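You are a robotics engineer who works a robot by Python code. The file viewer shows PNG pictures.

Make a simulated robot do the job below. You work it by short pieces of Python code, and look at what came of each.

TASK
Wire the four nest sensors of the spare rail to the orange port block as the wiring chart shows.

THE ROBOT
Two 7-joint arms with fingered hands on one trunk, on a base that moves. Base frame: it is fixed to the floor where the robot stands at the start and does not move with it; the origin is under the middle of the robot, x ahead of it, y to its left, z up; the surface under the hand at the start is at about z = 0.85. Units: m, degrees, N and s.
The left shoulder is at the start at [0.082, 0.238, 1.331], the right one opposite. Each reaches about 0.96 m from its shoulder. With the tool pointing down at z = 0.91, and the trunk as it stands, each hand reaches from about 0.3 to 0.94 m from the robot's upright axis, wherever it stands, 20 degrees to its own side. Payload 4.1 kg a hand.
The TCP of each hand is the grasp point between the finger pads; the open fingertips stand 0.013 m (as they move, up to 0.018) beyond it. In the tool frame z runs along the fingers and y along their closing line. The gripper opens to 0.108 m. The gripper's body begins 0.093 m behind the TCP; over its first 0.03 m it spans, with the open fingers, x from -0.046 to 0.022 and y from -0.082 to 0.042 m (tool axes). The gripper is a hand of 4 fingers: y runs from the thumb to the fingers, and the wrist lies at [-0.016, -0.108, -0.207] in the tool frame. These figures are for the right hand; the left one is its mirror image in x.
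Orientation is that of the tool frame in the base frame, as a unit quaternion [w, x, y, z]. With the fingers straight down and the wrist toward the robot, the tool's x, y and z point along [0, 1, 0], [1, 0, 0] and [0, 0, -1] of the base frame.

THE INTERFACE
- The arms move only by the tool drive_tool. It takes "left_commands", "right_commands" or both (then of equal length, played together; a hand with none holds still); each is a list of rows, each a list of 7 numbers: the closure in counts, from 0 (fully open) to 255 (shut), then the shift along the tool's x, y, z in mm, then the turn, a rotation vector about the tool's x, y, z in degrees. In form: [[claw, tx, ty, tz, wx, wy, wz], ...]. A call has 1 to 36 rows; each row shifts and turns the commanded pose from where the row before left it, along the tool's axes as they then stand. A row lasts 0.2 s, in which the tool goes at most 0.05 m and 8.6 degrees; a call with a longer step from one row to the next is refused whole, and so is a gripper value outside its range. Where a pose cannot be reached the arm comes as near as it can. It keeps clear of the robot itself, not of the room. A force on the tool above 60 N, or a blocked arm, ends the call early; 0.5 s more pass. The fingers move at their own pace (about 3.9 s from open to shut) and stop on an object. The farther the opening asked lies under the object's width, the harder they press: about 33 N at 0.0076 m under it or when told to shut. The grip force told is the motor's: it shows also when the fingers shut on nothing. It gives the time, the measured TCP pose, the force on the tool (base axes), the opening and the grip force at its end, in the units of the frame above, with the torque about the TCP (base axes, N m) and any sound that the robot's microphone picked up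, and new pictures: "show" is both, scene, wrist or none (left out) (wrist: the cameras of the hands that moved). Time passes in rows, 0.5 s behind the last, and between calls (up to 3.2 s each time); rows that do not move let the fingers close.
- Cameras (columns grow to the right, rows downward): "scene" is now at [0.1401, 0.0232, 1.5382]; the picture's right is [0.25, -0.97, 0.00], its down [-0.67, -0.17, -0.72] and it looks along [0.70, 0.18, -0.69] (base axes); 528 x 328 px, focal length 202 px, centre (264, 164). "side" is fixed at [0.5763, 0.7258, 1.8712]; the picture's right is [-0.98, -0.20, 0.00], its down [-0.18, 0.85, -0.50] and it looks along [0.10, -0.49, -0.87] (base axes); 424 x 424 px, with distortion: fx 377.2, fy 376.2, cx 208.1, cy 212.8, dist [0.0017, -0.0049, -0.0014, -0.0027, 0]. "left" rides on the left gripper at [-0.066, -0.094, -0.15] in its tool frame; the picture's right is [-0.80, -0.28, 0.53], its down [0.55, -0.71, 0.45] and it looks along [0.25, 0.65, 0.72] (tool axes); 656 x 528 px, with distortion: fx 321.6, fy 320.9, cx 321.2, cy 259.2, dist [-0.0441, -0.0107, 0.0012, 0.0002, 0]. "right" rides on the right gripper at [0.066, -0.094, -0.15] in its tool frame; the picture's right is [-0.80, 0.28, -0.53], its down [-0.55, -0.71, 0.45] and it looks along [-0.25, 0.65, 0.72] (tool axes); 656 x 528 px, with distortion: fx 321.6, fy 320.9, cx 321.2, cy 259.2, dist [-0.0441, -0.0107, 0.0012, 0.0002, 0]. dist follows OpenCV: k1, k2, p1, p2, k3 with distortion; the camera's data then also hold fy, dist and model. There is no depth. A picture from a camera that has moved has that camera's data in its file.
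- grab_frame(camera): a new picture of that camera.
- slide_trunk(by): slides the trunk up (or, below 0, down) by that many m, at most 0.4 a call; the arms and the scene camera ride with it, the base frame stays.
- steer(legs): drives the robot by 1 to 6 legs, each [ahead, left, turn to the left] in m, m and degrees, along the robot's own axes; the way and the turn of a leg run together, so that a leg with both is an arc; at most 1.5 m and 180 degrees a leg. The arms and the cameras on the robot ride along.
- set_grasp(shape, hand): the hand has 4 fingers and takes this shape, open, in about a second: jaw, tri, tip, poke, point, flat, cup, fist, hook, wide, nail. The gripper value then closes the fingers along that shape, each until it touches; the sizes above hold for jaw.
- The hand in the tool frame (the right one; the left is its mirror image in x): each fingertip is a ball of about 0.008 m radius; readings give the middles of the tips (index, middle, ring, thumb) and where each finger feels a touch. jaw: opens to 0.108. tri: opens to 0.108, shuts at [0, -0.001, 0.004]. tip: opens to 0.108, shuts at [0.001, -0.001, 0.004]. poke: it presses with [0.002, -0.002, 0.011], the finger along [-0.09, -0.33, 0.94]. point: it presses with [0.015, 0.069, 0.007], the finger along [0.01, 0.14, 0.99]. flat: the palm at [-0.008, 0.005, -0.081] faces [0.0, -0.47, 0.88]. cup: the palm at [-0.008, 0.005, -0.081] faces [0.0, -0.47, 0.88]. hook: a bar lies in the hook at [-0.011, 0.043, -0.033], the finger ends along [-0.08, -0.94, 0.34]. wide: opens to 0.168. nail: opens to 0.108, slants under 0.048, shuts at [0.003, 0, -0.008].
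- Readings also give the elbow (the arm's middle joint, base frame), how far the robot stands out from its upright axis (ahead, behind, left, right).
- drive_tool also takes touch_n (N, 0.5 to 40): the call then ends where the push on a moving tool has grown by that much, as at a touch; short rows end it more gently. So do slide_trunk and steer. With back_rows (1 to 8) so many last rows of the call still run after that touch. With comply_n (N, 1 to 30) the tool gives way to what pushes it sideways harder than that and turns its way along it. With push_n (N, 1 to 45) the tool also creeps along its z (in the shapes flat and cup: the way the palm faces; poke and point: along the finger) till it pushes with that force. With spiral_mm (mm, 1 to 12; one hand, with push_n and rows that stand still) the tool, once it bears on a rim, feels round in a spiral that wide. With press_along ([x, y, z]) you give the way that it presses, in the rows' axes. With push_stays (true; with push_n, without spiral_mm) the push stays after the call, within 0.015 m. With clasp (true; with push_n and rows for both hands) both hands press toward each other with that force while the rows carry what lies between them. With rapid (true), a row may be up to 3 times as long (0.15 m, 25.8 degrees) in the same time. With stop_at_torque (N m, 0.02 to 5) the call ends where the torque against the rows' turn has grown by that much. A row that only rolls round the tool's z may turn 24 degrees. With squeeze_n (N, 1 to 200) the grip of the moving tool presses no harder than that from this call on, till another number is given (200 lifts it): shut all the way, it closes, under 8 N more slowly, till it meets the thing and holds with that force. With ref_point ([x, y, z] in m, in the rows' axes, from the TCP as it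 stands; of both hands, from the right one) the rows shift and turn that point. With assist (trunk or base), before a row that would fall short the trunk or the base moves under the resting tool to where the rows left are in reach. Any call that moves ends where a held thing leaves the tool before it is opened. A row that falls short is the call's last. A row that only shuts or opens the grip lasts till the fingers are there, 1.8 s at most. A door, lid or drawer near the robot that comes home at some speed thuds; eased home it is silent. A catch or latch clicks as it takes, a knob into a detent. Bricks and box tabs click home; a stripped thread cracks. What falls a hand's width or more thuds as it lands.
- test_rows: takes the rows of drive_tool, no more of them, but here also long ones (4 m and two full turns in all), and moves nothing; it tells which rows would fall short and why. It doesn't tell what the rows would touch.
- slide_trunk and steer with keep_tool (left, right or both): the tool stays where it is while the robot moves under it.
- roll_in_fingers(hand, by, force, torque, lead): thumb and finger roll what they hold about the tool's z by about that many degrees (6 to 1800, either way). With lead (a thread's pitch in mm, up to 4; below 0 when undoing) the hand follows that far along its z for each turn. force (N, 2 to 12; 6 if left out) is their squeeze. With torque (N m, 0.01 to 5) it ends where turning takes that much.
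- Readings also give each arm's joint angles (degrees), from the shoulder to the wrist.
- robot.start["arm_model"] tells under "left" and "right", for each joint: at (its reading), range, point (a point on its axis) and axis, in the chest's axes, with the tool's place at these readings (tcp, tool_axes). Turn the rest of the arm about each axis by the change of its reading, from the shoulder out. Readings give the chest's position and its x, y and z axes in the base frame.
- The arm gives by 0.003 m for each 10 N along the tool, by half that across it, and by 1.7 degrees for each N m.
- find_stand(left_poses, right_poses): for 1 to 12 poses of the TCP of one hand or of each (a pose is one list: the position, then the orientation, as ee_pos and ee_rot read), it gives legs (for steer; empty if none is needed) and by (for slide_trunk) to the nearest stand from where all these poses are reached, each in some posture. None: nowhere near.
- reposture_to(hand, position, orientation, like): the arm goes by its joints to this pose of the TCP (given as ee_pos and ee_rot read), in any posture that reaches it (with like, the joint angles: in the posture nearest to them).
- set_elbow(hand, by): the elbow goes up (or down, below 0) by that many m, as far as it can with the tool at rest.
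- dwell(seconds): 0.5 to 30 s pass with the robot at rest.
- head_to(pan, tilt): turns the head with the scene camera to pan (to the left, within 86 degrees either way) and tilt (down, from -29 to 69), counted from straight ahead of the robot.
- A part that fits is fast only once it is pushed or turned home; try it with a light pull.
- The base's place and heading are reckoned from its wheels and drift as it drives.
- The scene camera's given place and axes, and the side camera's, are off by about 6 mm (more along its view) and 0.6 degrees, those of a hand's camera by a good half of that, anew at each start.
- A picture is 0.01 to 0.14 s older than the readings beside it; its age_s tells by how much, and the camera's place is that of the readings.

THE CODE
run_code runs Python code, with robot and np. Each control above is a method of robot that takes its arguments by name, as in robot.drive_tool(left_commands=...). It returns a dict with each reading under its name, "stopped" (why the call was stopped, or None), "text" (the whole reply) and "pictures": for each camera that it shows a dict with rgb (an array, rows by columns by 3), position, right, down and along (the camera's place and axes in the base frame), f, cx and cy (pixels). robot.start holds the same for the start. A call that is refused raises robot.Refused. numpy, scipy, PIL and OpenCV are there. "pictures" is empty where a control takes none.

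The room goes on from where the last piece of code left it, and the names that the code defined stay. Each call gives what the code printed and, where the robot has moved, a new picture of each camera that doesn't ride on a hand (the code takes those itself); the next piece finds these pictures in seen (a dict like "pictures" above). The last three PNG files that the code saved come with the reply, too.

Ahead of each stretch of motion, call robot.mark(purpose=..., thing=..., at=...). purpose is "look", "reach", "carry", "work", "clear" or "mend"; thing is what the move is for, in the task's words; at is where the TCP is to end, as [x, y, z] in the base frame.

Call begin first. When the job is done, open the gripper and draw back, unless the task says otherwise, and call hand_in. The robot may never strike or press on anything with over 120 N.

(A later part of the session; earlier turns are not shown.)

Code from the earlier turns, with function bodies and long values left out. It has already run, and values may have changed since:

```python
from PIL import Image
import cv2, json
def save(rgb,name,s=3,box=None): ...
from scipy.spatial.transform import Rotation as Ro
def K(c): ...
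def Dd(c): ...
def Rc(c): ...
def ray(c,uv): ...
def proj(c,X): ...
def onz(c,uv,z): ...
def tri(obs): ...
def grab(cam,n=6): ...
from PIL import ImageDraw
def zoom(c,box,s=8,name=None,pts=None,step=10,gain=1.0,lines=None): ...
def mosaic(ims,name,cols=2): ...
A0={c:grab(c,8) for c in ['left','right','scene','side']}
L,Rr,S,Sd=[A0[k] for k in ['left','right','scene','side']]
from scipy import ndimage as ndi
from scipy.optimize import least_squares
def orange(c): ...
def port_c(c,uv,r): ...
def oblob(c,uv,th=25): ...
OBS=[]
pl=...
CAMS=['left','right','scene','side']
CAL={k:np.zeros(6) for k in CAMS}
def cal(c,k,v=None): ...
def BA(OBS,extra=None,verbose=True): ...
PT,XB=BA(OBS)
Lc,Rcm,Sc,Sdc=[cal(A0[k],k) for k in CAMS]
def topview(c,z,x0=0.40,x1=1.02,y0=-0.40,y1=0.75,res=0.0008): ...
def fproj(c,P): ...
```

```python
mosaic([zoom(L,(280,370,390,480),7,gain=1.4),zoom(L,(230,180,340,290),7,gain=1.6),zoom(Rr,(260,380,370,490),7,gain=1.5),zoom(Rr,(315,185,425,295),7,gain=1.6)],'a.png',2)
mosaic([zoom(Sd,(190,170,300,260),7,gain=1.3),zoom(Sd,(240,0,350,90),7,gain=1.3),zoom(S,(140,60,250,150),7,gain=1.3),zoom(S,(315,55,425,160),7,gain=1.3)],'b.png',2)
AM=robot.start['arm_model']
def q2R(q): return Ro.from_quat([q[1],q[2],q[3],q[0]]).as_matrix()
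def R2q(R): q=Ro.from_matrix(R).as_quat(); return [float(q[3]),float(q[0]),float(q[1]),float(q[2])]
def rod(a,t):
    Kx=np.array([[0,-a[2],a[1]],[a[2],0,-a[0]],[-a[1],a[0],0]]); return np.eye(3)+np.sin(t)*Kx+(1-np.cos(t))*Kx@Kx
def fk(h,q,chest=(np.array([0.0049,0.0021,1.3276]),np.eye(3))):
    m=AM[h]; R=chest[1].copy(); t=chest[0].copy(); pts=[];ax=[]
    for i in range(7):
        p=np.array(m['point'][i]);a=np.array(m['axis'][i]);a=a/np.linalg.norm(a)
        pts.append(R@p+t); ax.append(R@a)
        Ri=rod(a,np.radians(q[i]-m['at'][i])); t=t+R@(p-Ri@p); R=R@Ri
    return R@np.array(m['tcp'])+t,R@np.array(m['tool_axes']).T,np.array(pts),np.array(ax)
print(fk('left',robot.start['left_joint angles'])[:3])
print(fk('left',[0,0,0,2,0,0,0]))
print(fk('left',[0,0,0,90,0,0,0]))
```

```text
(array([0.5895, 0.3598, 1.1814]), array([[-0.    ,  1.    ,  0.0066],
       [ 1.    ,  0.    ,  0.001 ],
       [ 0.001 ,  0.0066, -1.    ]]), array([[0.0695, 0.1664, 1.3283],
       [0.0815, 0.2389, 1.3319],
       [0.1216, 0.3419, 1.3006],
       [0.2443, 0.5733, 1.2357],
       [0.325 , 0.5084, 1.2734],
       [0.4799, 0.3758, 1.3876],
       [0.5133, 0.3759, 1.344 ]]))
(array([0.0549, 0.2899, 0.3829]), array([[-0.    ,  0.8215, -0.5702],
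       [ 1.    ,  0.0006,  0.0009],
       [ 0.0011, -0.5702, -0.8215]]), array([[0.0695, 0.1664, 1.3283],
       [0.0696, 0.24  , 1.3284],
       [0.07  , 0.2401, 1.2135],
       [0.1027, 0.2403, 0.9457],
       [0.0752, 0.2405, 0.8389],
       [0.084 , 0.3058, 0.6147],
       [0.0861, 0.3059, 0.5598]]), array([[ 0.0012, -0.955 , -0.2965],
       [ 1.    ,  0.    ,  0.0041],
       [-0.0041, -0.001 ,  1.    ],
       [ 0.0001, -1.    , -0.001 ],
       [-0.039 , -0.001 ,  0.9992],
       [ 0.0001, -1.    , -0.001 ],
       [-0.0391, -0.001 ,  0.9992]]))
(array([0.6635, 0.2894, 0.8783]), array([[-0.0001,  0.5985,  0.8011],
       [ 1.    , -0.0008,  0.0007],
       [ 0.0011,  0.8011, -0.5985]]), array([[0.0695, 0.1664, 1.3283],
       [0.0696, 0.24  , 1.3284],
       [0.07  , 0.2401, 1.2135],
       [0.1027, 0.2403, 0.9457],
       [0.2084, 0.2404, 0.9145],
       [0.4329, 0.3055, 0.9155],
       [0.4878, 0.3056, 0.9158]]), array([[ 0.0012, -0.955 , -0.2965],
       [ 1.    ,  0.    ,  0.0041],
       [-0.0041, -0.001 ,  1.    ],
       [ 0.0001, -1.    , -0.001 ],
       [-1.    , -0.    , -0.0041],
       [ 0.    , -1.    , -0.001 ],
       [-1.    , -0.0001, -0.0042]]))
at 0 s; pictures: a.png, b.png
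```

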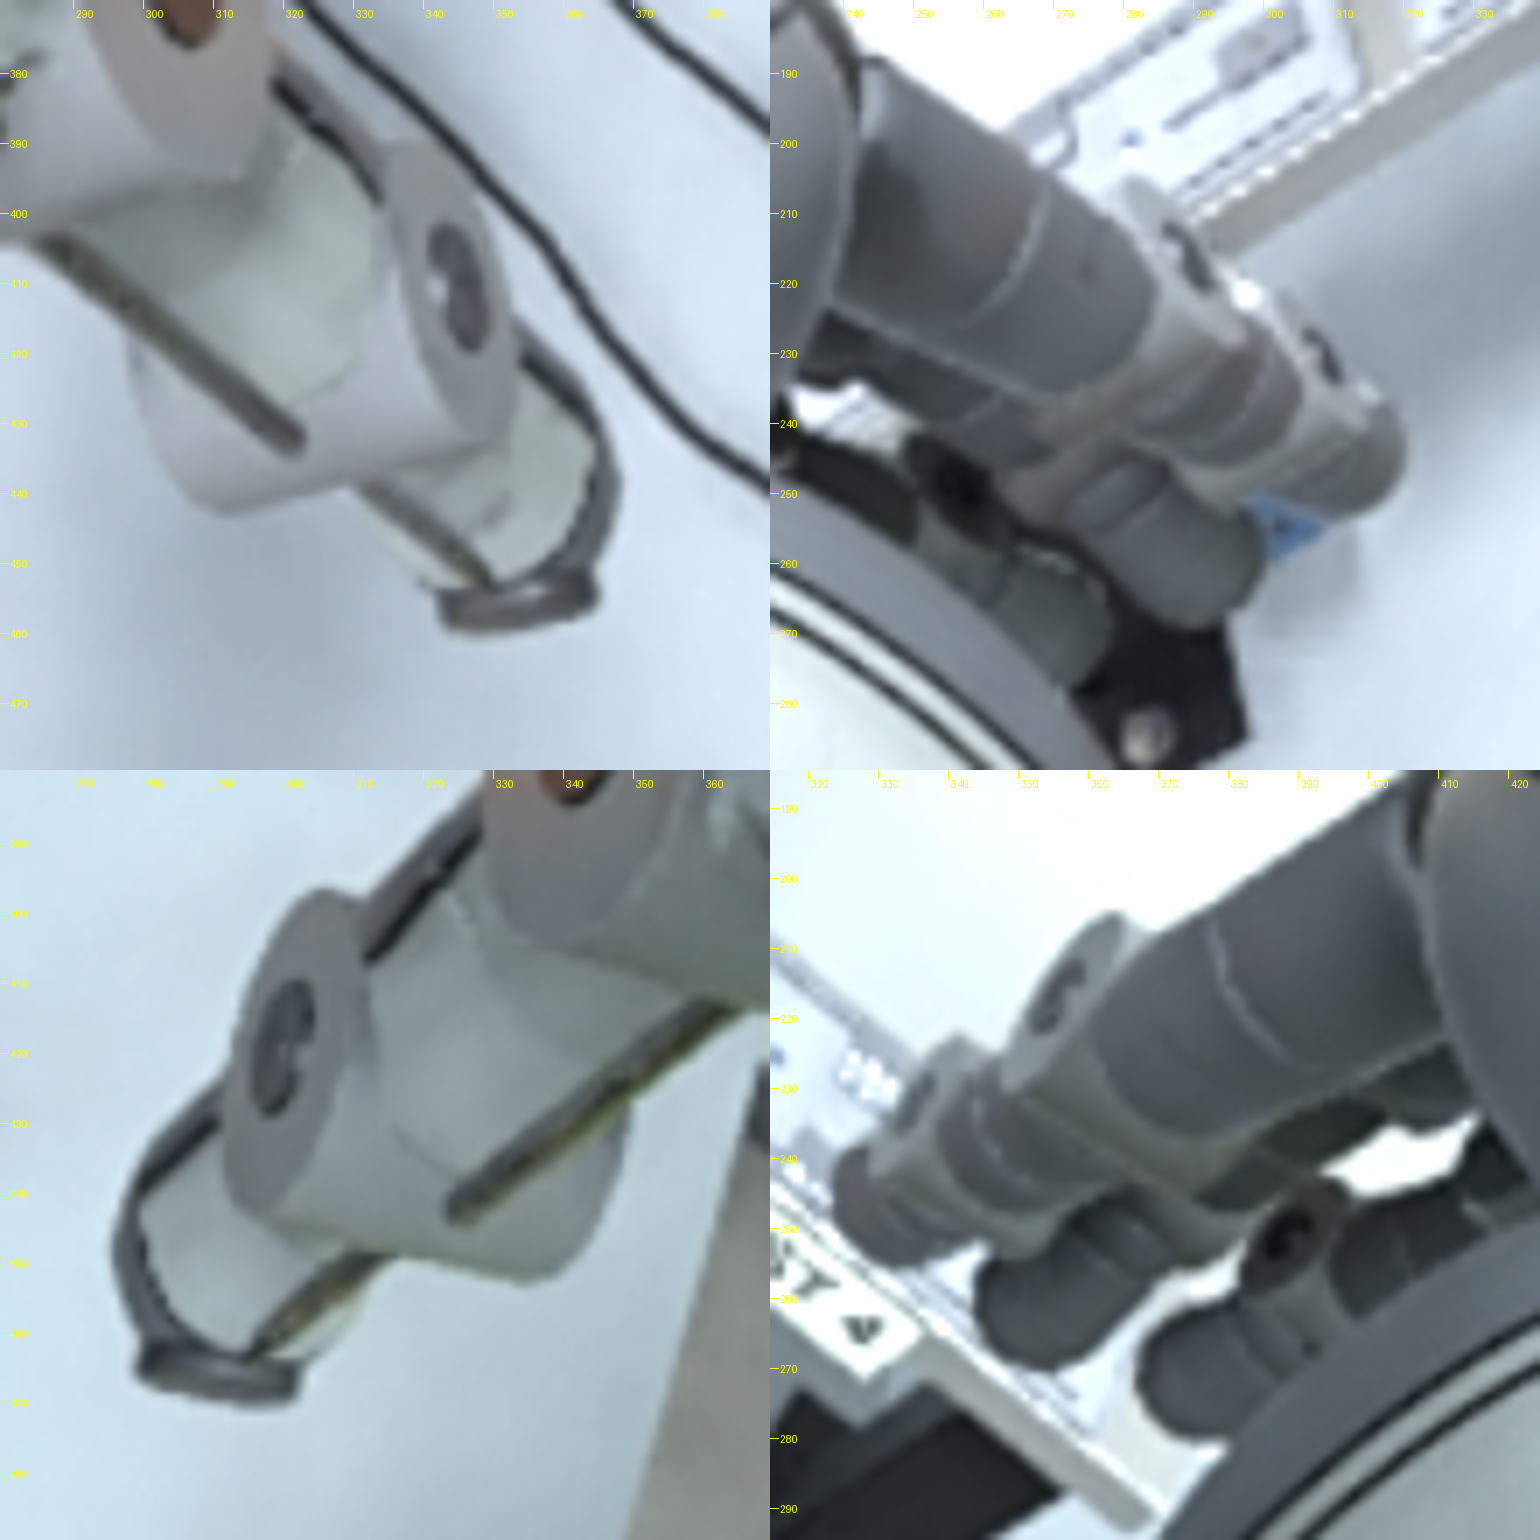

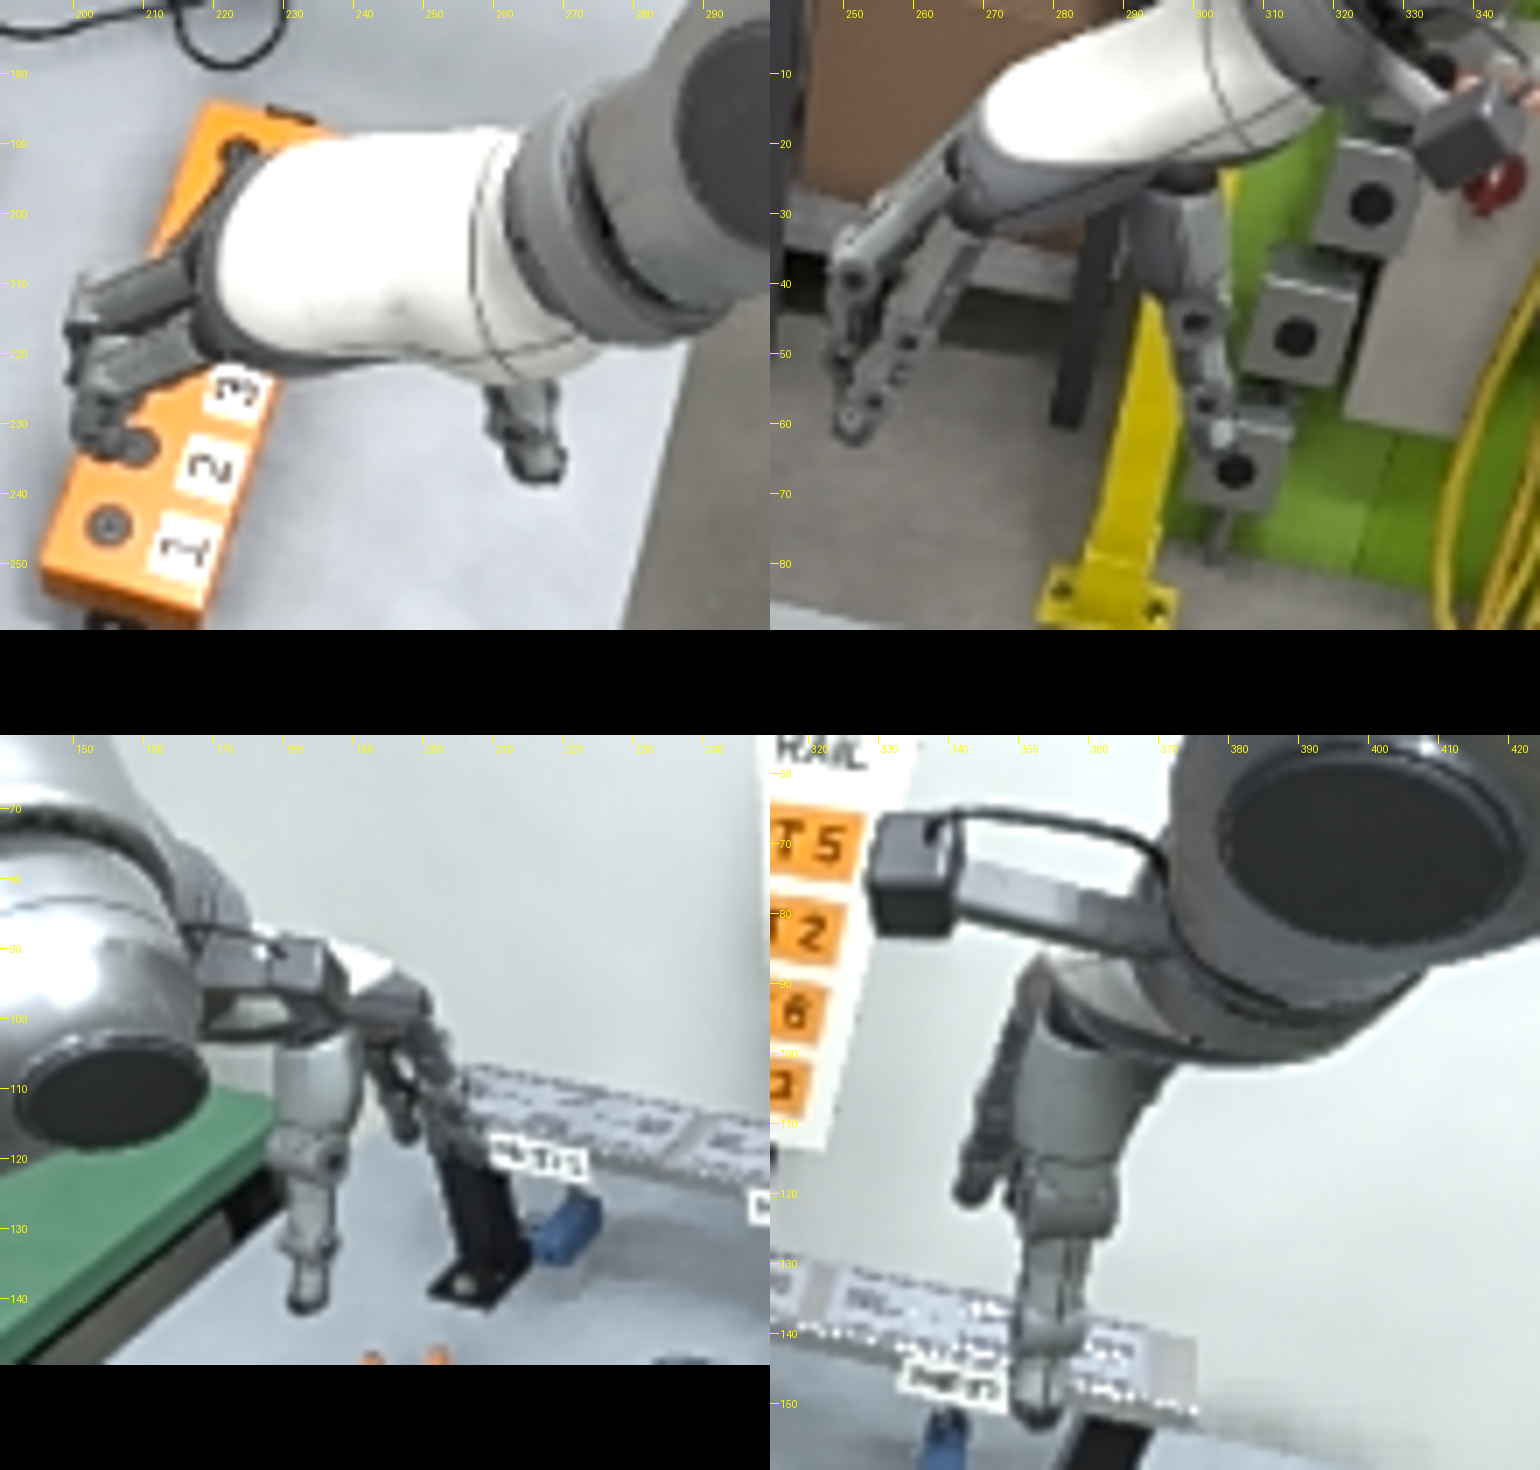

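```python
def Rz(a): return Ro.from_euler('z',a,degrees=True).as_matrix()
def Rx(a): return Ro.from_euler('x',a,degrees=True).as_matrix()
def Ry(a): return Ro.from_euler('y',a,degrees=True).as_matrix()
# left hand; plug along +x of the 'plug frame', tool y = +y
def Rpinch(psi,th,roll=0,pitch=0):
    s,c=np.sin(np.radians(th)),np.cos(np.radians(th))
    z=np.array([s,0,-c]); y=np.array([0,1.,0]); x=np.cross(y,z)
    return Rz(psi)@Ry(pitch)@Rx(-roll)@np.stack([x,y,z],1)
rng=np.array(AM['left']['range'])
def ik(p,R,q0,chest,h='left',it=80):
    q=np.array(q0,float); mid=rng.mean(1); half=(rng[:,1]-rng[:,0])/2
    for k in range(it):
        t,Rt,pts,ax=fk(h,q,chest)
        e=np.r_[p-t,0.3*Ro.from_matrix(R@Rt.T).as_rotvec()]
        J=np.vstack([np.cross(ax,t-pts).T,0.3*ax.T])
        Ji=J.T@np.linalg.inv(J@J.T+1e-4*np.eye(6))
        g=-((q-mid)/half)**3*0.15*(k<it-10)
        dq=np.degrees(Ji@e+(np.eye(7)-Ji@J)@g); dq*=min(1,10/max(np.abs(dq).max(),1e-9))
        q=np.clip(q+dq,rng[:,0]+2,rng[:,1]-2)
    return q,np.linalg.norm(e),pts
psi=dict(A1=25,A2=25,B1=-101,B2=-101,C1=-73,C2=-73,D1=-135,D2=-130)
TH=32
poses={n:(PT[n],Rpinch(psi[n],TH)) for n in psi}
for n in ['N1','N2','N3','N4']:
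    for ro in (0,30): poses[n+'_%d'%ro]=(PT[n]-[0.02,0,0],Rpinch(-6,TH,ro))
for n,ph in [('P2',-40),('P3',-40),('P3',25),('P5',-35),('P6',-50)]: poses[n+'_%d'%ph]=(PT[n]+[0,0,0.02],Rpinch(ph,TH,0,90))
for st in [(0.15,-0.03,-6,0.0),(0.17,-0.08,-6,0.0),(0.15,-0.03,-6,0.08)]:
    ch=(np.array([st[0]+0.005,st[1],1.3276+st[3]]),Rz(st[2])); print(st)
    for n,(p,R) in poses.items():
        q,e,pts=ik(p,R,robot.start['left_joint angles'],ch)
        print('  ',n,np.round(q),round(e,4),'elbow',np.round(pts[3],2),'wrist',np.round(pts[5],2))
```

```text
(0.15, -0.03, -6, 0.0)
   A1 [ 26.   9.  38.  66. -48. -67. 109.] 0.0 elbow [0.45 0.24 1.  ] wrist [0.73 0.42 1.03]
   A2 [ 28.   7.  35.  65. -51. -70. 113.] 0.0 elbow [0.46 0.22 1.01] wrist [0.75 0.38 1.03]
   B1 [ 24.  41. -38.  93.  52. -40.  40.] 0.0 elbow [0.45 0.41 1.07] wrist [0.75 0.25 1.03]
   B2 [ 18.  44. -37. 101.  47. -41.  45.] 0.0 elbow [0.41 0.43 1.07] wrist [0.7  0.26 1.03]
   C1 [ 31.  -2. -51.  73. -15. -61. 102.] 0.0 elbow [0.45 0.12 1.01] wrist [ 0.65 -0.15  1.03]
   C2 [ 26.  -4. -54.  78. -19. -65. 102.] 0.0 elbow [0.42 0.12 0.99] wrist [ 0.6  -0.16  1.03]
   D1 [ 28.  25. -63. 109.  36. -49.  46.] 0.0 elbow [0.46 0.3  1.02] wrist [ 0.6  -0.01  1.03]
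   D2 [ 21.  30. -61. 116.  30. -50.  49.] 0.0 elbow [0.42 0.34 1.01] wrist [0.57 0.03 1.03]
   N1_0 [ 23.  14.  18.  80. -24. -69.  89.] 0.0 elbow [0.44 0.27 1.  ] wrist [0.75 0.37 1.09]
   N1_30 [ 21.  34.   7.  80.  23. -80. 102.] 0.0 elbow [0.43 0.39 1.05] wrist [0.76 0.47 1.12]
   N2_0 [ 20.   0.   3.  88. -39. -81. 101.] 0.0 elbow [0.41 0.17 0.98] wrist [0.72 0.17 1.09]
   N2_30 [ 21.  10.   6.  96.  -1. -92. 107.] 0.0 elbow [0.43 0.24 0.99] wrist [0.73 0.27 1.12]
   N3_0 [ 24. -11. -14.  80. -49. -91. 118.] 0.0 elbow [0.41 0.09 1.  ] wrist [ 0.7  -0.03  1.09]
   N3_30 [ 23.  -7.  -7.  94. -19. -94. 118.] 0.0 elbow [0.41 0.12 0.99] wrist [0.71 0.07 1.12]
   N4_0 [  38.  -21.  -28.   53.  -43. -100.  141.] 0.0026 elbow [0.44 0.   1.06] wrist [ 0.68 -0.23  1.09]
   N4_30 [ 30. -18. -22.  76. -25. -93. 139.] 0.0 elbow [0.42 0.04 1.02] wrist [ 0.69 -0.13  1.12]
   P2_-40 [  79.   34. -119.   95.   84. -106.  116.] 0.0 elbow [0.64 0.26 1.29] wrist [0.73 0.05 1.03]
   P3_-40 [  81.   29. -120.   93.   89. -106.  118.] 0.0 elbow [0.64 0.23 1.29] wrist [0.73 0.02 1.03]
   P3_25 [  71.   36. -103.   60.  124. -113.  133.] 0.0027 elbow [0.63 0.28 1.25] wrist [0.87 0.18 1.03]
   P5_-35 [  82.   19. -119.   84.   99. -107.  120.] 0.0 elbow [0.64 0.16 1.28] wrist [ 0.74 -0.05  1.03]
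   P6_-50 [  85.   14. -121.   89.   93. -106.  118.] 0.0 elbow [0.64 0.12 1.29] wrist [ 0.68 -0.1   1.03]
(0.17, -0.08, -6, 0.0)
   A1 [ 25.  13.  41.  65. -45. -64. 105.] 0.0 elbow [0.47 0.22 1.01] wrist [0.73 0.42 1.03]
   A2 [ 27.  10.  38.  65. -48. -67. 109.] 0.0 elbow [0.48 0.2  1.01] wrist [0.75 0.38 1.03]
   B1 [ 20.  46. -35.  96.  57. -39.  36.] 0.0 elbow [0.44 0.39 1.08] wrist [0.75 0.25 1.03]
   B2 [ 13.  50. -34. 104.  53. -38.  40.] 0.0 elbow [0.4  0.41 1.08] wrist [0.7  0.26 1.03]
   C1 [ 24.   2. -49.  84. -15. -63.  96.] 0.0 elbow [0.44 0.11 0.98] wrist [ 0.65 -0.15  1.03]
   C2 [ 19.   0. -52.  89. -20. -67.  97.] 0.0 elbow [0.4  0.1  0.97] wrist [ 0.6  -0.16  1.03]
   D1 [ 23.  31. -61. 116.  37. -49.  44.] 0.0 elbow [0.45 0.3  1.02] wrist [ 0.6  -0.01  1.03]
   D2 [ 16.  36. -59. 122.  31. -48.  47.] 0.0 elbow [0.41 0.33 1.02] wrist [0.57 0.03 1.03]
   N1_0 [ 20.  18.  21.  80. -19. -68.  86.] 0.0 elbow [0.45 0.25 1.  ] wrist [0.75 0.37 1.09]
   N1_30 [ 18.  40.   7.  79.  30. -77. 100.] 0.0 elbow [0.43 0.38 1.06] wrist [0.76 0.47 1.12]
   N2_0 [ 17.   2.   6.  93. -36. -80.  97.] 0.0 elbow [0.41 0.15 0.97] wrist [0.72 0.17 1.09]
   N2_30 [ 17.  16.   7.  99.   5. -92. 106.] 0.0 elbow [0.43 0.23 0.99] wrist [0.73 0.27 1.12]
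   N3_0 [ 19.  -9. -12.  88. -49. -90. 112.] 0.0 elbow [0.4  0.06 0.98] wrist [ 0.7  -0.03  1.09]
   N3_30 [ 19.  -5.  -5. 100. -17. -95. 114.] 0.0 elbow [0.41 0.09 0.98] wrist [0.71 0.07 1.12]
   N4_0 [ 28. -20. -25.  67. -51. -99. 132.] 0.0 elbow [ 0.42 -0.03  1.02] wrist [ 0.68 -0.23  1.09]
   N4_30 [ 23. -16. -21.  87. -27. -95. 133.] 0.0 elbow [0.41 0.01 1.  ] wrist [ 0.69 -0.13  1.12]
   P2_-40 [  76.   42. -119.  101.   79. -107.  117.] 0.0 elbow [0.64 0.26 1.29] wrist [0.73 0.05 1.03]
   P3_-40 [  79.   36. -121.  100.   84. -106.  120.] 0.0 elbow [0.66 0.23 1.29] wrist [0.73 0.02 1.03]
   P3_25 [  69.   43. -103.   67.  121. -112.  133.] 0.0 elbow [0.63 0.28 1.26] wrist [0.87 0.18 1.03]
   P5_-35 [  82.   26. -121.   94.   97. -105.  123.] 0.0 elbow [0.67 0.15 1.29] wrist [ 0.74 -0.05  1.03]
   P6_-50 [  85.   20. -124.   99.   91. -104.  123.] 0.0 elbow [0.66 0.11 1.3 ] wrist [ 0.68 -0.1   1.03]
(0.15, -0.03, -6, 0.08)
   A1 [ 25.  12.  34.  51. -50. -59. 123.] 0.0 elbow [0.45 0.26 1.08] wrist [0.73 0.42 1.03]
   A2 [ 26.  10.  30.  50. -51. -62. 127.] 0.0 elbow [0.45 0.24 1.09] wrist [0.75 0.38 1.03]
   B1 [ 24.  36. -40.  80.  55. -33.  30.] 0.0 elbow [0.44 0.37 1.13] wrist [0.75 0.25 1.03]
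   B2 [ 17.  39. -40.  90.  49. -33.  36.] 0.0 elbow [0.4  0.4  1.12] wrist [0.7  0.26 1.03]
   C1 [ 29.  -6. -50.  57. -22. -47. 107.] 0.0 elbow [0.43 0.1  1.08] wrist [ 0.65 -0.15  1.03]
   C2 [ 24.  -7. -53.  63. -26. -52. 108.] 0.0 elbow [0.4  0.1  1.07] wrist [ 0.6  -0.16  1.03]
   D1 [ 23.  21. -64.  97.  37. -41.  36.] 0.0 elbow [0.43 0.28 1.08] wrist [ 0.6  -0.01  1.03]
   D2 [ 17.  26. -61. 104.  31. -41.  40.] 0.0 elbow [0.39 0.32 1.07] wrist [0.57 0.03 1.03]
   N1_0 [ 21.  13.  18.  68. -28. -57.  96.] 0.0 elbow [0.43 0.26 1.07] wrist [0.75 0.37 1.09]
   N1_30 [ 22.  27.  12.  69.  17. -69.  95.] 0.0 elbow [0.44 0.35 1.11] wrist [0.76 0.47 1.12]
   N2_0 [ 18.   1.   0.  78. -40. -72. 111.] 0.0 elbow [0.39 0.18 1.05] wrist [0.72 0.17 1.09]
   N2_30 [ 18.   8.   6.  86.  -3. -79. 107.] 0.0 elbow [0.41 0.23 1.06] wrist [0.73 0.27 1.12]
   N3_0 [ 22.  -9. -17.  69. -48. -83. 128.] 0.0 elbow [0.4  0.1  1.07] wrist [ 0.7  -0.03  1.09]
   N3_30 [ 19.  -6.  -9.  85. -19. -82. 123.] 0.0 elbow [0.39 0.13 1.06] wrist [0.71 0.07 1.12]
   N4_0 [ 39. -20. -34.  40. -36. -91. 152.] 0.0 elbow [0.45 0.01 1.14] wrist [ 0.68 -0.23  1.09]
   N4_30 [ 27. -16. -24.  66. -25. -82. 144.] 0.0 elbow [0.41 0.05 1.09] wrist [ 0.69 -0.13  1.12]
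   P2_-40 [  65.   30. -112.   81.   73. -109.  111.] 0.0 elbow [0.61 0.26 1.27] wrist [0.73 0.05 1.03]
   P3_-40 [  67.   25. -114.   79.   77. -109.  113.] 0.0 elbow [0.62 0.23 1.28] wrist [0.73 0.02 1.03]
   P3_25 [  61.   23.  -98.   35.  113. -113.  122.] 0.0198 elbow [0.6  0.22 1.24] wrist [0.87 0.18 1.03]
   P5_-35 [  69.   15. -113.   70.   86. -111.  115.] 0.0 elbow [0.61 0.16 1.27] wrist [ 0.74 -0.05  1.03]
   P6_-50 [  70.   11. -116.   75.   79. -110.  113.] 0.0 elbow [0.61 0.13 1.27] wrist [ 0.68 -0.1   1.03]
at 0 s; pictures: none, as the robot has not moved
```

```python
poses={n:(PT[n],Rpinch(psi[n],TH)) for n in psi}
for n,ro in [('N1',10),('N2',20),('N3',30),('N4',30),('N4',60)]:
    poses[n+'_%d'%ro]=(PT[n]-[0.02,0,0],Rpinch(-6,TH,ro))
for n,ph in [('P2',-100),('P2',-135),('P3',-135),('P3',-155),('P5',-145),('P6',-145)]: poses[n+'_%d'%ph]=(PT[n]+[0,0,0.02],Rpinch(ph,TH,0,90))
for st in [(0.13,-0.06,-6,0.0),(0.13,-0.06,-6,0.06)]:
    ch=(np.array([st[0]+0.005,st[1],1.3276+st[3]]),Rz(st[2])); print(st)
    for n,(p,R) in poses.items():
        q,e,pts=ik(p,R,robot.start['left_joint angles'],ch)
        print('  ',n,np.round(q),round(e,4),'elbow',np.round(pts[3],2),'wrist',np.round(pts[5],2))
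r=robot.find_stand(left_poses=[list(map(float,poses[n][0]))+R2q(poses[n][1]) for n in ['A1','A2','B1','C1','C2','D1','N1_10','N2_20','N4_30','P2_-135','P6_-145']])
print(r['text'])
zoom(Sd,(230,130,424,424),4,'a.png',step=20)
mosaic([zoom(Rr,(170,295,240,360),12,gain=1.5),zoom(L,(600,130,656,220),10,gain=1.5)],'b.png',2)
for uv in [(301,290),(307,243),(333,229),(329,331),(362,345)]: print(onz(Sdc,uv,0.3),onz(Sdc,uv,0.2))
```

```text
(0.13, -0.06, -6, 0.0)
   A1 [ 29.  14.  38.  57. -47. -64. 111.] 0.0 elbow [0.45 0.24 1.02] wrist [0.73 0.42 1.03]
   A2 [ 31.  12.  35.  57. -49. -67. 115.] 0.0 elbow [0.46 0.22 1.03] wrist [0.75 0.38 1.03]
   B1 [ 26.  42. -36.  88.  59. -40.  33.] 0.0 elbow [0.43 0.38 1.08] wrist [0.75 0.25 1.03]
   B2 [ 19.  46. -36.  97.  54. -40.  38.] 0.0 elbow [0.4  0.41 1.08] wrist [0.7  0.26 1.03]
   C1 [ 31.   0. -49.  75. -12. -60.  99.] 0.0 elbow [0.43 0.11 1.01] wrist [ 0.65 -0.15  1.03]
   C2 [ 26.  -1. -51.  80. -17. -64. 100.] 0.0 elbow [0.4  0.11 0.99] wrist [ 0.6  -0.16  1.03]
   D1 [ 28.  29. -61. 110.  42. -48.  42.] 0.0 elbow [0.44 0.29 1.03] wrist [ 0.6  -0.01  1.03]
   D2 [ 21.  33. -58. 116.  36. -48.  45.] 0.0 elbow [0.4  0.33 1.03] wrist [0.57 0.03 1.03]
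   N1_10 [ 26.  22.  18.  73.  -8. -72.  89.] 0.0 elbow [0.44 0.28 1.03] wrist [0.75 0.4  1.11]
   N2_20 [ 24.   8.   9.  89. -13. -86. 100.] 0.0 elbow [0.42 0.19 1.  ] wrist [0.73 0.23 1.12]
   N3_30 [ 25.  -4.  -4.  92. -16. -93. 116.] 0.0 elbow [0.41 0.11 0.99] wrist [0.71 0.07 1.12]
   N4_30 [ 31. -16. -19.  77. -24. -92. 136.] 0.0 elbow [0.41 0.02 1.02] wrist [ 0.69 -0.13  1.12]
   N4_60 [ 25.  -8. -15.  90.   5. -84. 140.] 0.0 elbow [0.4  0.07 1.  ] wrist [ 0.7  -0.03  1.1 ]
   P2_-100 [ -0.  18. -29. 107. -47. -81.   8.] 0.0 elbow [0.26 0.27 0.96] wrist [0.54 0.1  1.03]
   P2_-135 [ -2.  52. -46. 117. -36. -57.  21.] 0.0 elbow [0.27 0.45 1.07] wrist [0.48 0.2  1.03]
   P3_-135 [ -1.  45. -47. 118. -37. -61.  16.] 0.0 elbow [0.27 0.42 1.04] wrist [0.48 0.16 1.03]
   P3_-155 [ -2.  59. -48. 117. -39. -37.  22.] 0.0 elbow [0.27 0.48 1.11] wrist [0.48 0.23 1.03]
   P5_-145 [  1.  41. -52. 119. -38. -58.  10.] 0.0 elbow [0.28 0.4  1.03] wrist [0.47 0.12 1.03]
   P6_-145 [  2.  35. -53. 118. -39. -61.   5.] 0.0 elbow [0.28 0.36 1.  ] wrist [0.46 0.09 1.03]
(0.13, -0.06, -6, 0.06)
   A1 [ 28.  17.  33.  46. -47. -58. 122.] 0.0 elbow [0.45 0.25 1.08] wrist [0.73 0.42 1.03]
   A2 [ 30.  14.  29.  45. -49. -61. 126.] 0.0 elbow [0.46 0.24 1.09] wrist [0.75 0.38 1.03]
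   B1 [ 25.  37. -36.  79.  62. -36.  24.] 0.0 elbow [0.43 0.35 1.12] wrist [0.75 0.25 1.03]
   B2 [ 19.  42. -37.  89.  56. -35.  31.] 0.0 elbow [0.39 0.38 1.12] wrist [0.7  0.26 1.03]
   C1 [ 29.  -2. -48.  63. -17. -50. 102.] 0.0 elbow [0.42 0.09 1.06] wrist [ 0.65 -0.15  1.03]
   C2 [ 24.  -3. -51.  69. -22. -54. 103.] 0.0 elbow [0.39 0.1  1.05] wrist [ 0.6  -0.16  1.03]
   D1 [ 25.  26. -61. 101.  42. -42.  34.] 0.0 elbow [0.42 0.28 1.07] wrist [ 0.6  -0.01  1.03]
   D2 [ 18.  30. -59. 107.  36. -42.  38.] 0.0 elbow [0.38 0.32 1.07] wrist [0.57 0.03 1.03]
   N1_10 [ 26.  20.  19.  65. -11. -62.  91.] 0.0 elbow [0.44 0.27 1.08] wrist [0.75 0.4  1.11]
   N2_20 [ 22.   7.   8.  82. -14. -77. 103.] 0.0 elbow [0.4  0.19 1.05] wrist [0.73 0.23 1.12]
   N3_30 [ 22.  -4.  -6.  85. -16. -84. 119.] 0.0 elbow [0.39 0.11 1.04] wrist [0.71 0.07 1.12]
   N4_30 [ 28. -15. -20.  70. -24. -84. 140.] 0.0 elbow [0.4  0.03 1.07] wrist [ 0.69 -0.13  1.12]
   N4_60 [ 23.  -8. -15.  82.   5. -75. 138.] 0.0 elbow [0.39 0.08 1.05] wrist [ 0.7  -0.03  1.1 ]
   P2_-100 [ -0.  20. -34.  97. -48. -78.  19.] 0.0 elbow [0.26 0.28 1.02] wrist [0.54 0.1  1.03]
   P2_-135 [ -3.  48. -47. 107. -44. -51.  28.] 0.0 elbow [0.26 0.44 1.11] wrist [0.48 0.2  1.03]
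   P3_-135 [ -2.  43. -49. 107. -44. -55.  24.] 0.0 elbow [0.26 0.41 1.09] wrist [0.48 0.16 1.03]
   P3_-155 [ -5.  51. -44. 106. -49. -29.  26.] 0.0 elbow [0.25 0.45 1.13] wrist [0.48 0.23 1.03]
   P5_-145 [  0.  39. -53. 108. -45. -51.  18.] 0.0 elbow [0.27 0.39 1.08] wrist [0.47 0.12 1.03]
   P6_-145 [  1.  34. -55. 107. -46. -54.  15.] 0.0 elbow [0.27 0.36 1.06] wrist [0.46 0.09 1.03]
legs: [[0.225, -0.075, 0.0]]
by: 0.0
[0.294  0.1447 0.3   ] [0.2758 0.1076 0.2   ]
[ 0.2852 -0.0843  0.3   ] [ 0.2665 -0.1359  0.2   ]
[ 0.1711 -0.181   0.3   ] [ 0.1452 -0.2388  0.2   ]
[0.168  0.2951 0.3   ] [0.1419 0.2677 0.2   ]
[0.0359 0.3245 0.3   ] [0.0013 0.2989 0.2   ]
at 0 s; pictures: scene, side, a.png, b.png
```

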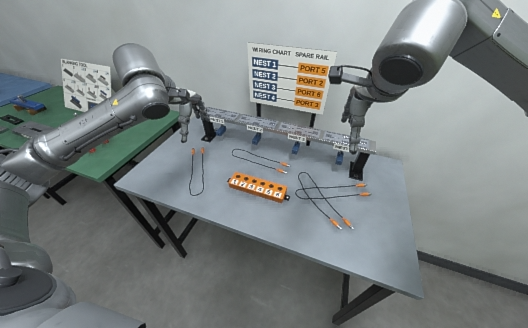

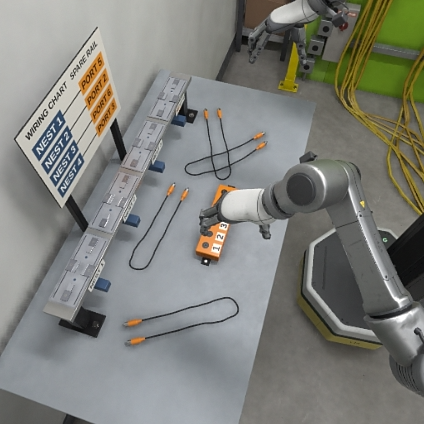

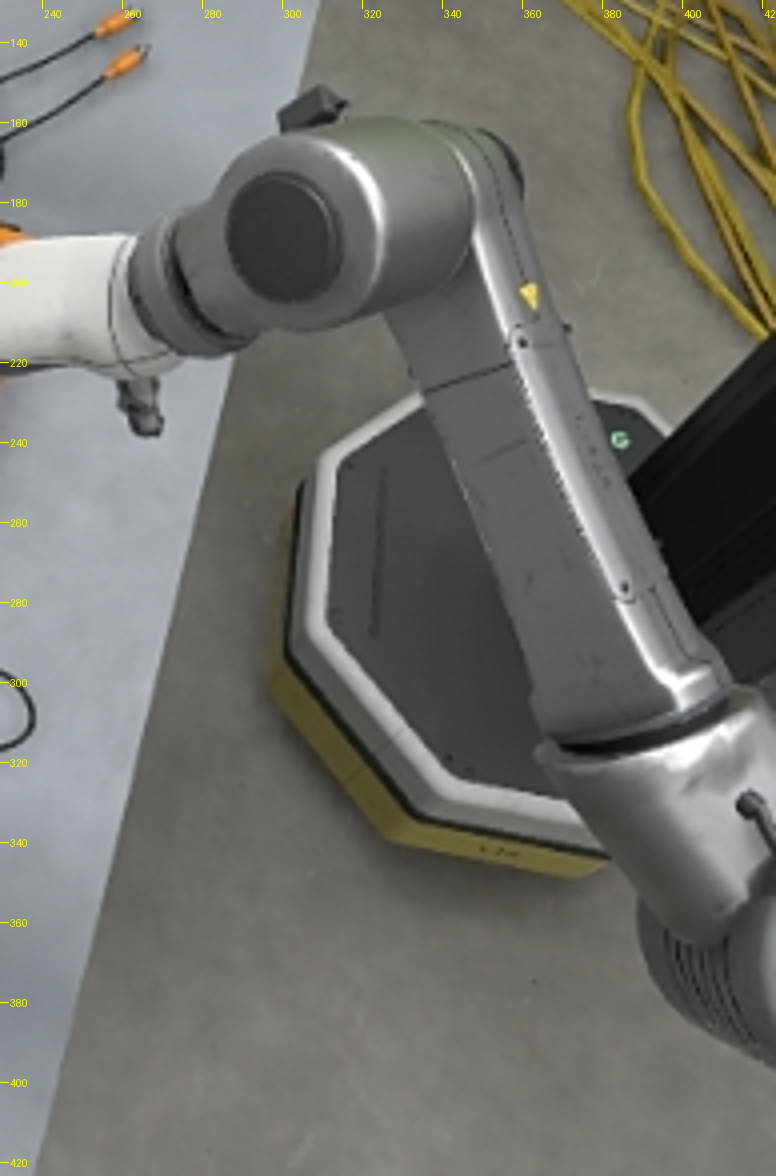

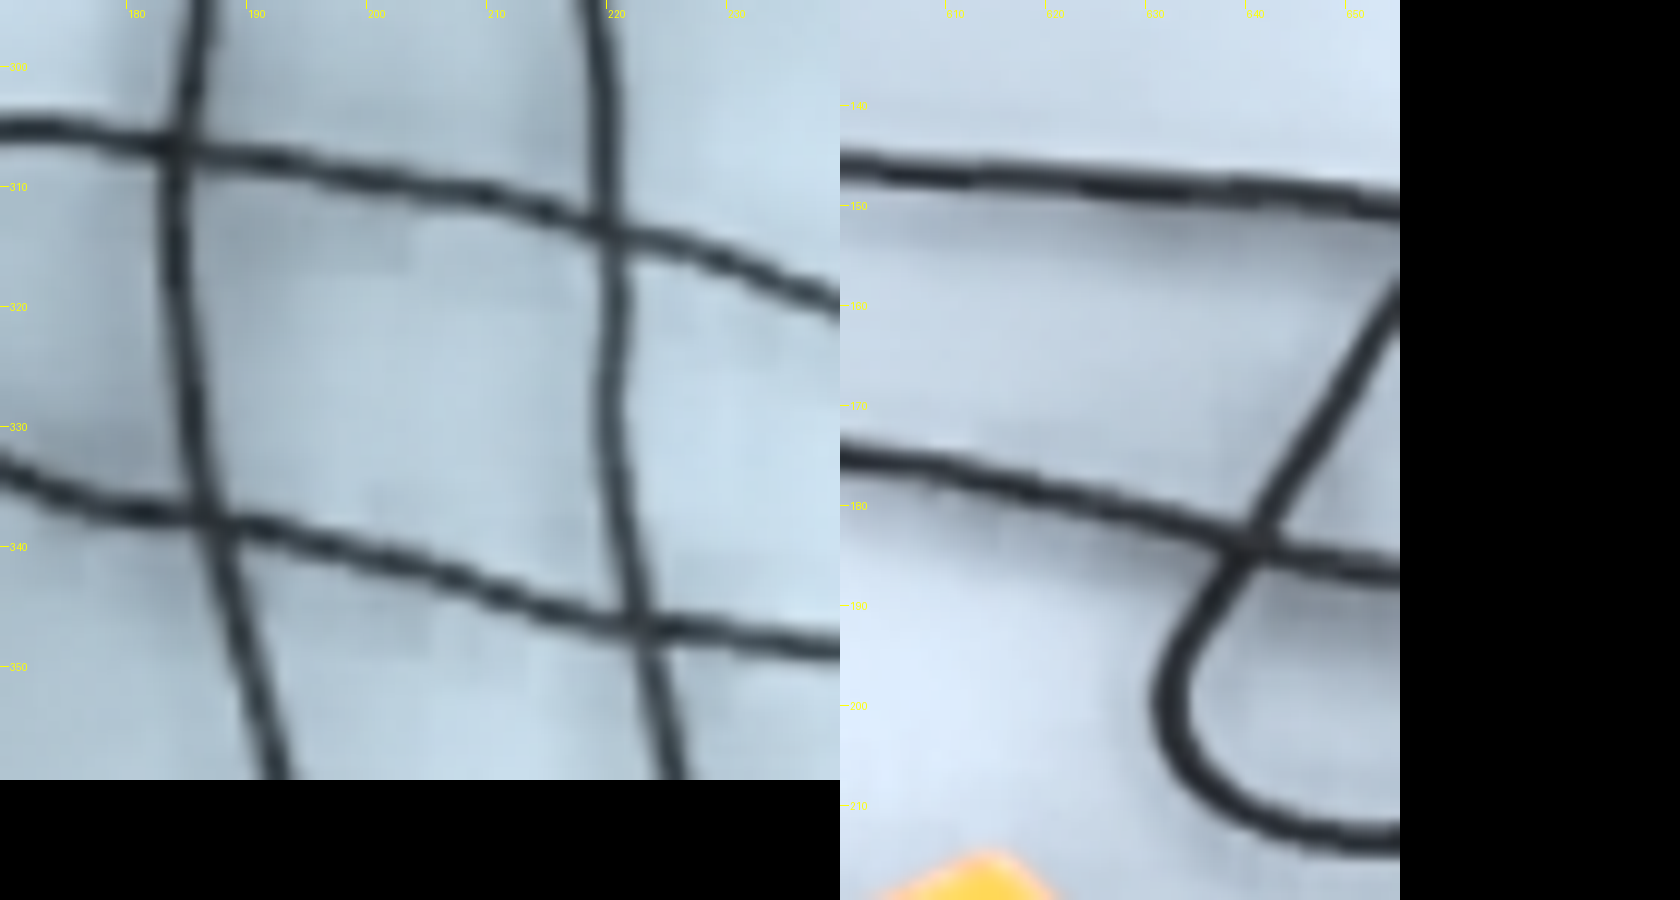

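```python
print('leg feet',onz(Sc,(335,322),0),onz(Sc,(184,256),0))
def brief(r,h='left'):
    print('t',r['t'],'stopped',r['stopped'])
    for l in r['text'].split('\n'):
        if l.startswith(('right_' if h=='left' else 'zzz','t:','trunk travel','stands out','chest axes','head pan')): continue
        print('  ',l)
robot.mark(purpose='reach',thing='plug of the cable for nest 2',at=[0.80,0.225,1.175])
r=robot.steer(legs=[[0.17,-0.055,-6]]); brief(r,'both')
r=robot.set_grasp(shape='tip',hand='left'); brief(r)
ST=r
A1={c:grab(c,6) for c in CAMS}
save(A1['left']['rgb'],'a.png',2); save(A1['right']['rgb'],'b.png',2)
for k in CAMS: print(k,A1[k]['position'],A1[k]['along'])
```

```text
leg feet [ 0.4465 -0.3439  0.    ] [0.5618 0.7446 0.    ]
t 2.4 stopped None
   left_ee_pos: [0.7935, 0.2343, 1.1761]
   left_ee_rot: [-0.001, 0.741, 0.671, -0.002]
   left_force: [-0.2, 0.2, 0.8]
   left_wrist_torque: [0.0, 0.0, -0.01]
   left_width: 0.1078
   left_grip_force: 0.0
   left_shape: jaw
   left_fingertips: [[-0.0089, 0.0611, 0.004], [0.0092, 0.0607, 0.0044], [0.0276, 0.0621, 0.0], [0.007, -0.0608, 0.0014]]
   left_joint angles: [33.4, 68.0, -17.6, 128.2, 56.3, -89.2, 50.8]
   left_elbow: [0.4666, 0.4802, 1.2357]
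   right_ee_pos: [0.7267, -0.1912, 1.2529]
   right_ee_rot: [0.0, 0.741, 0.671, -0.001]
   right_force: [0.6, -0.6, -0.5]
   right_wrist_torque: [0.03, 0.01, 0.01]
   right_width: 0.1081
   right_grip_force: 0.1
   right_shape: jaw
   right_fingertips: [[0.0091, 0.0608, 0.0038], [-0.0098, 0.0624, 0.0032], [-0.0277, 0.0618, 0.0011], [-0.0067, -0.0612, 0.0018]]
   right_joint angles: [79.8, 45.5, -43.7, 110.8, -118.9, 105.4, -110.9]
   right_elbow: [0.5606, -0.5084, 1.3563]
   robot x, y, heading: [0.166, -0.0645, -5.7]
   chest position: [0.1707, -0.0643, 1.3277]
t 3.3 stopped None
   left_ee_pos: [0.7937, 0.2346, 1.1759]
   left_ee_rot: [-0.001, 0.741, 0.671, -0.002]
   left_force: [0.2, 0.4, 0.0]
   left_wrist_torque: [0.01, -0.01, -0.03]
   left_width: 0.1005
   left_grip_force: 0.1
   left_shape: tip
   left_fingertips: [[-0.0006, 0.0612, 0.0027], [0.01, -0.0036, -0.0447], [0.027, -0.0083, -0.0565], [0.007, -0.0608, 0.0014]]
   left_joint angles: [33.4, 68.0, -17.7, 128.1, 56.2, -89.2, 50.7]
   left_elbow: [0.4656, 0.4831, 1.232]
   robot x, y, heading: [0.1658, -0.0644, -5.7]
   chest position: [0.1706, -0.0641, 1.3277]
left [0.6932 0.1792 1.3265] [ 0.6703  0.1841 -0.719 ]
right [ 0.6423 -0.1165  1.4036] [ 0.6186 -0.3139 -0.7202]
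scene [ 0.3078 -0.0558  1.5382] [ 0.7116  0.1093 -0.694 ]
side [0.5764 0.7258 1.8712] [ 0.1016 -0.4877 -0.8671]
at 8 s; pictures: scene, side, a.png, b.png
```

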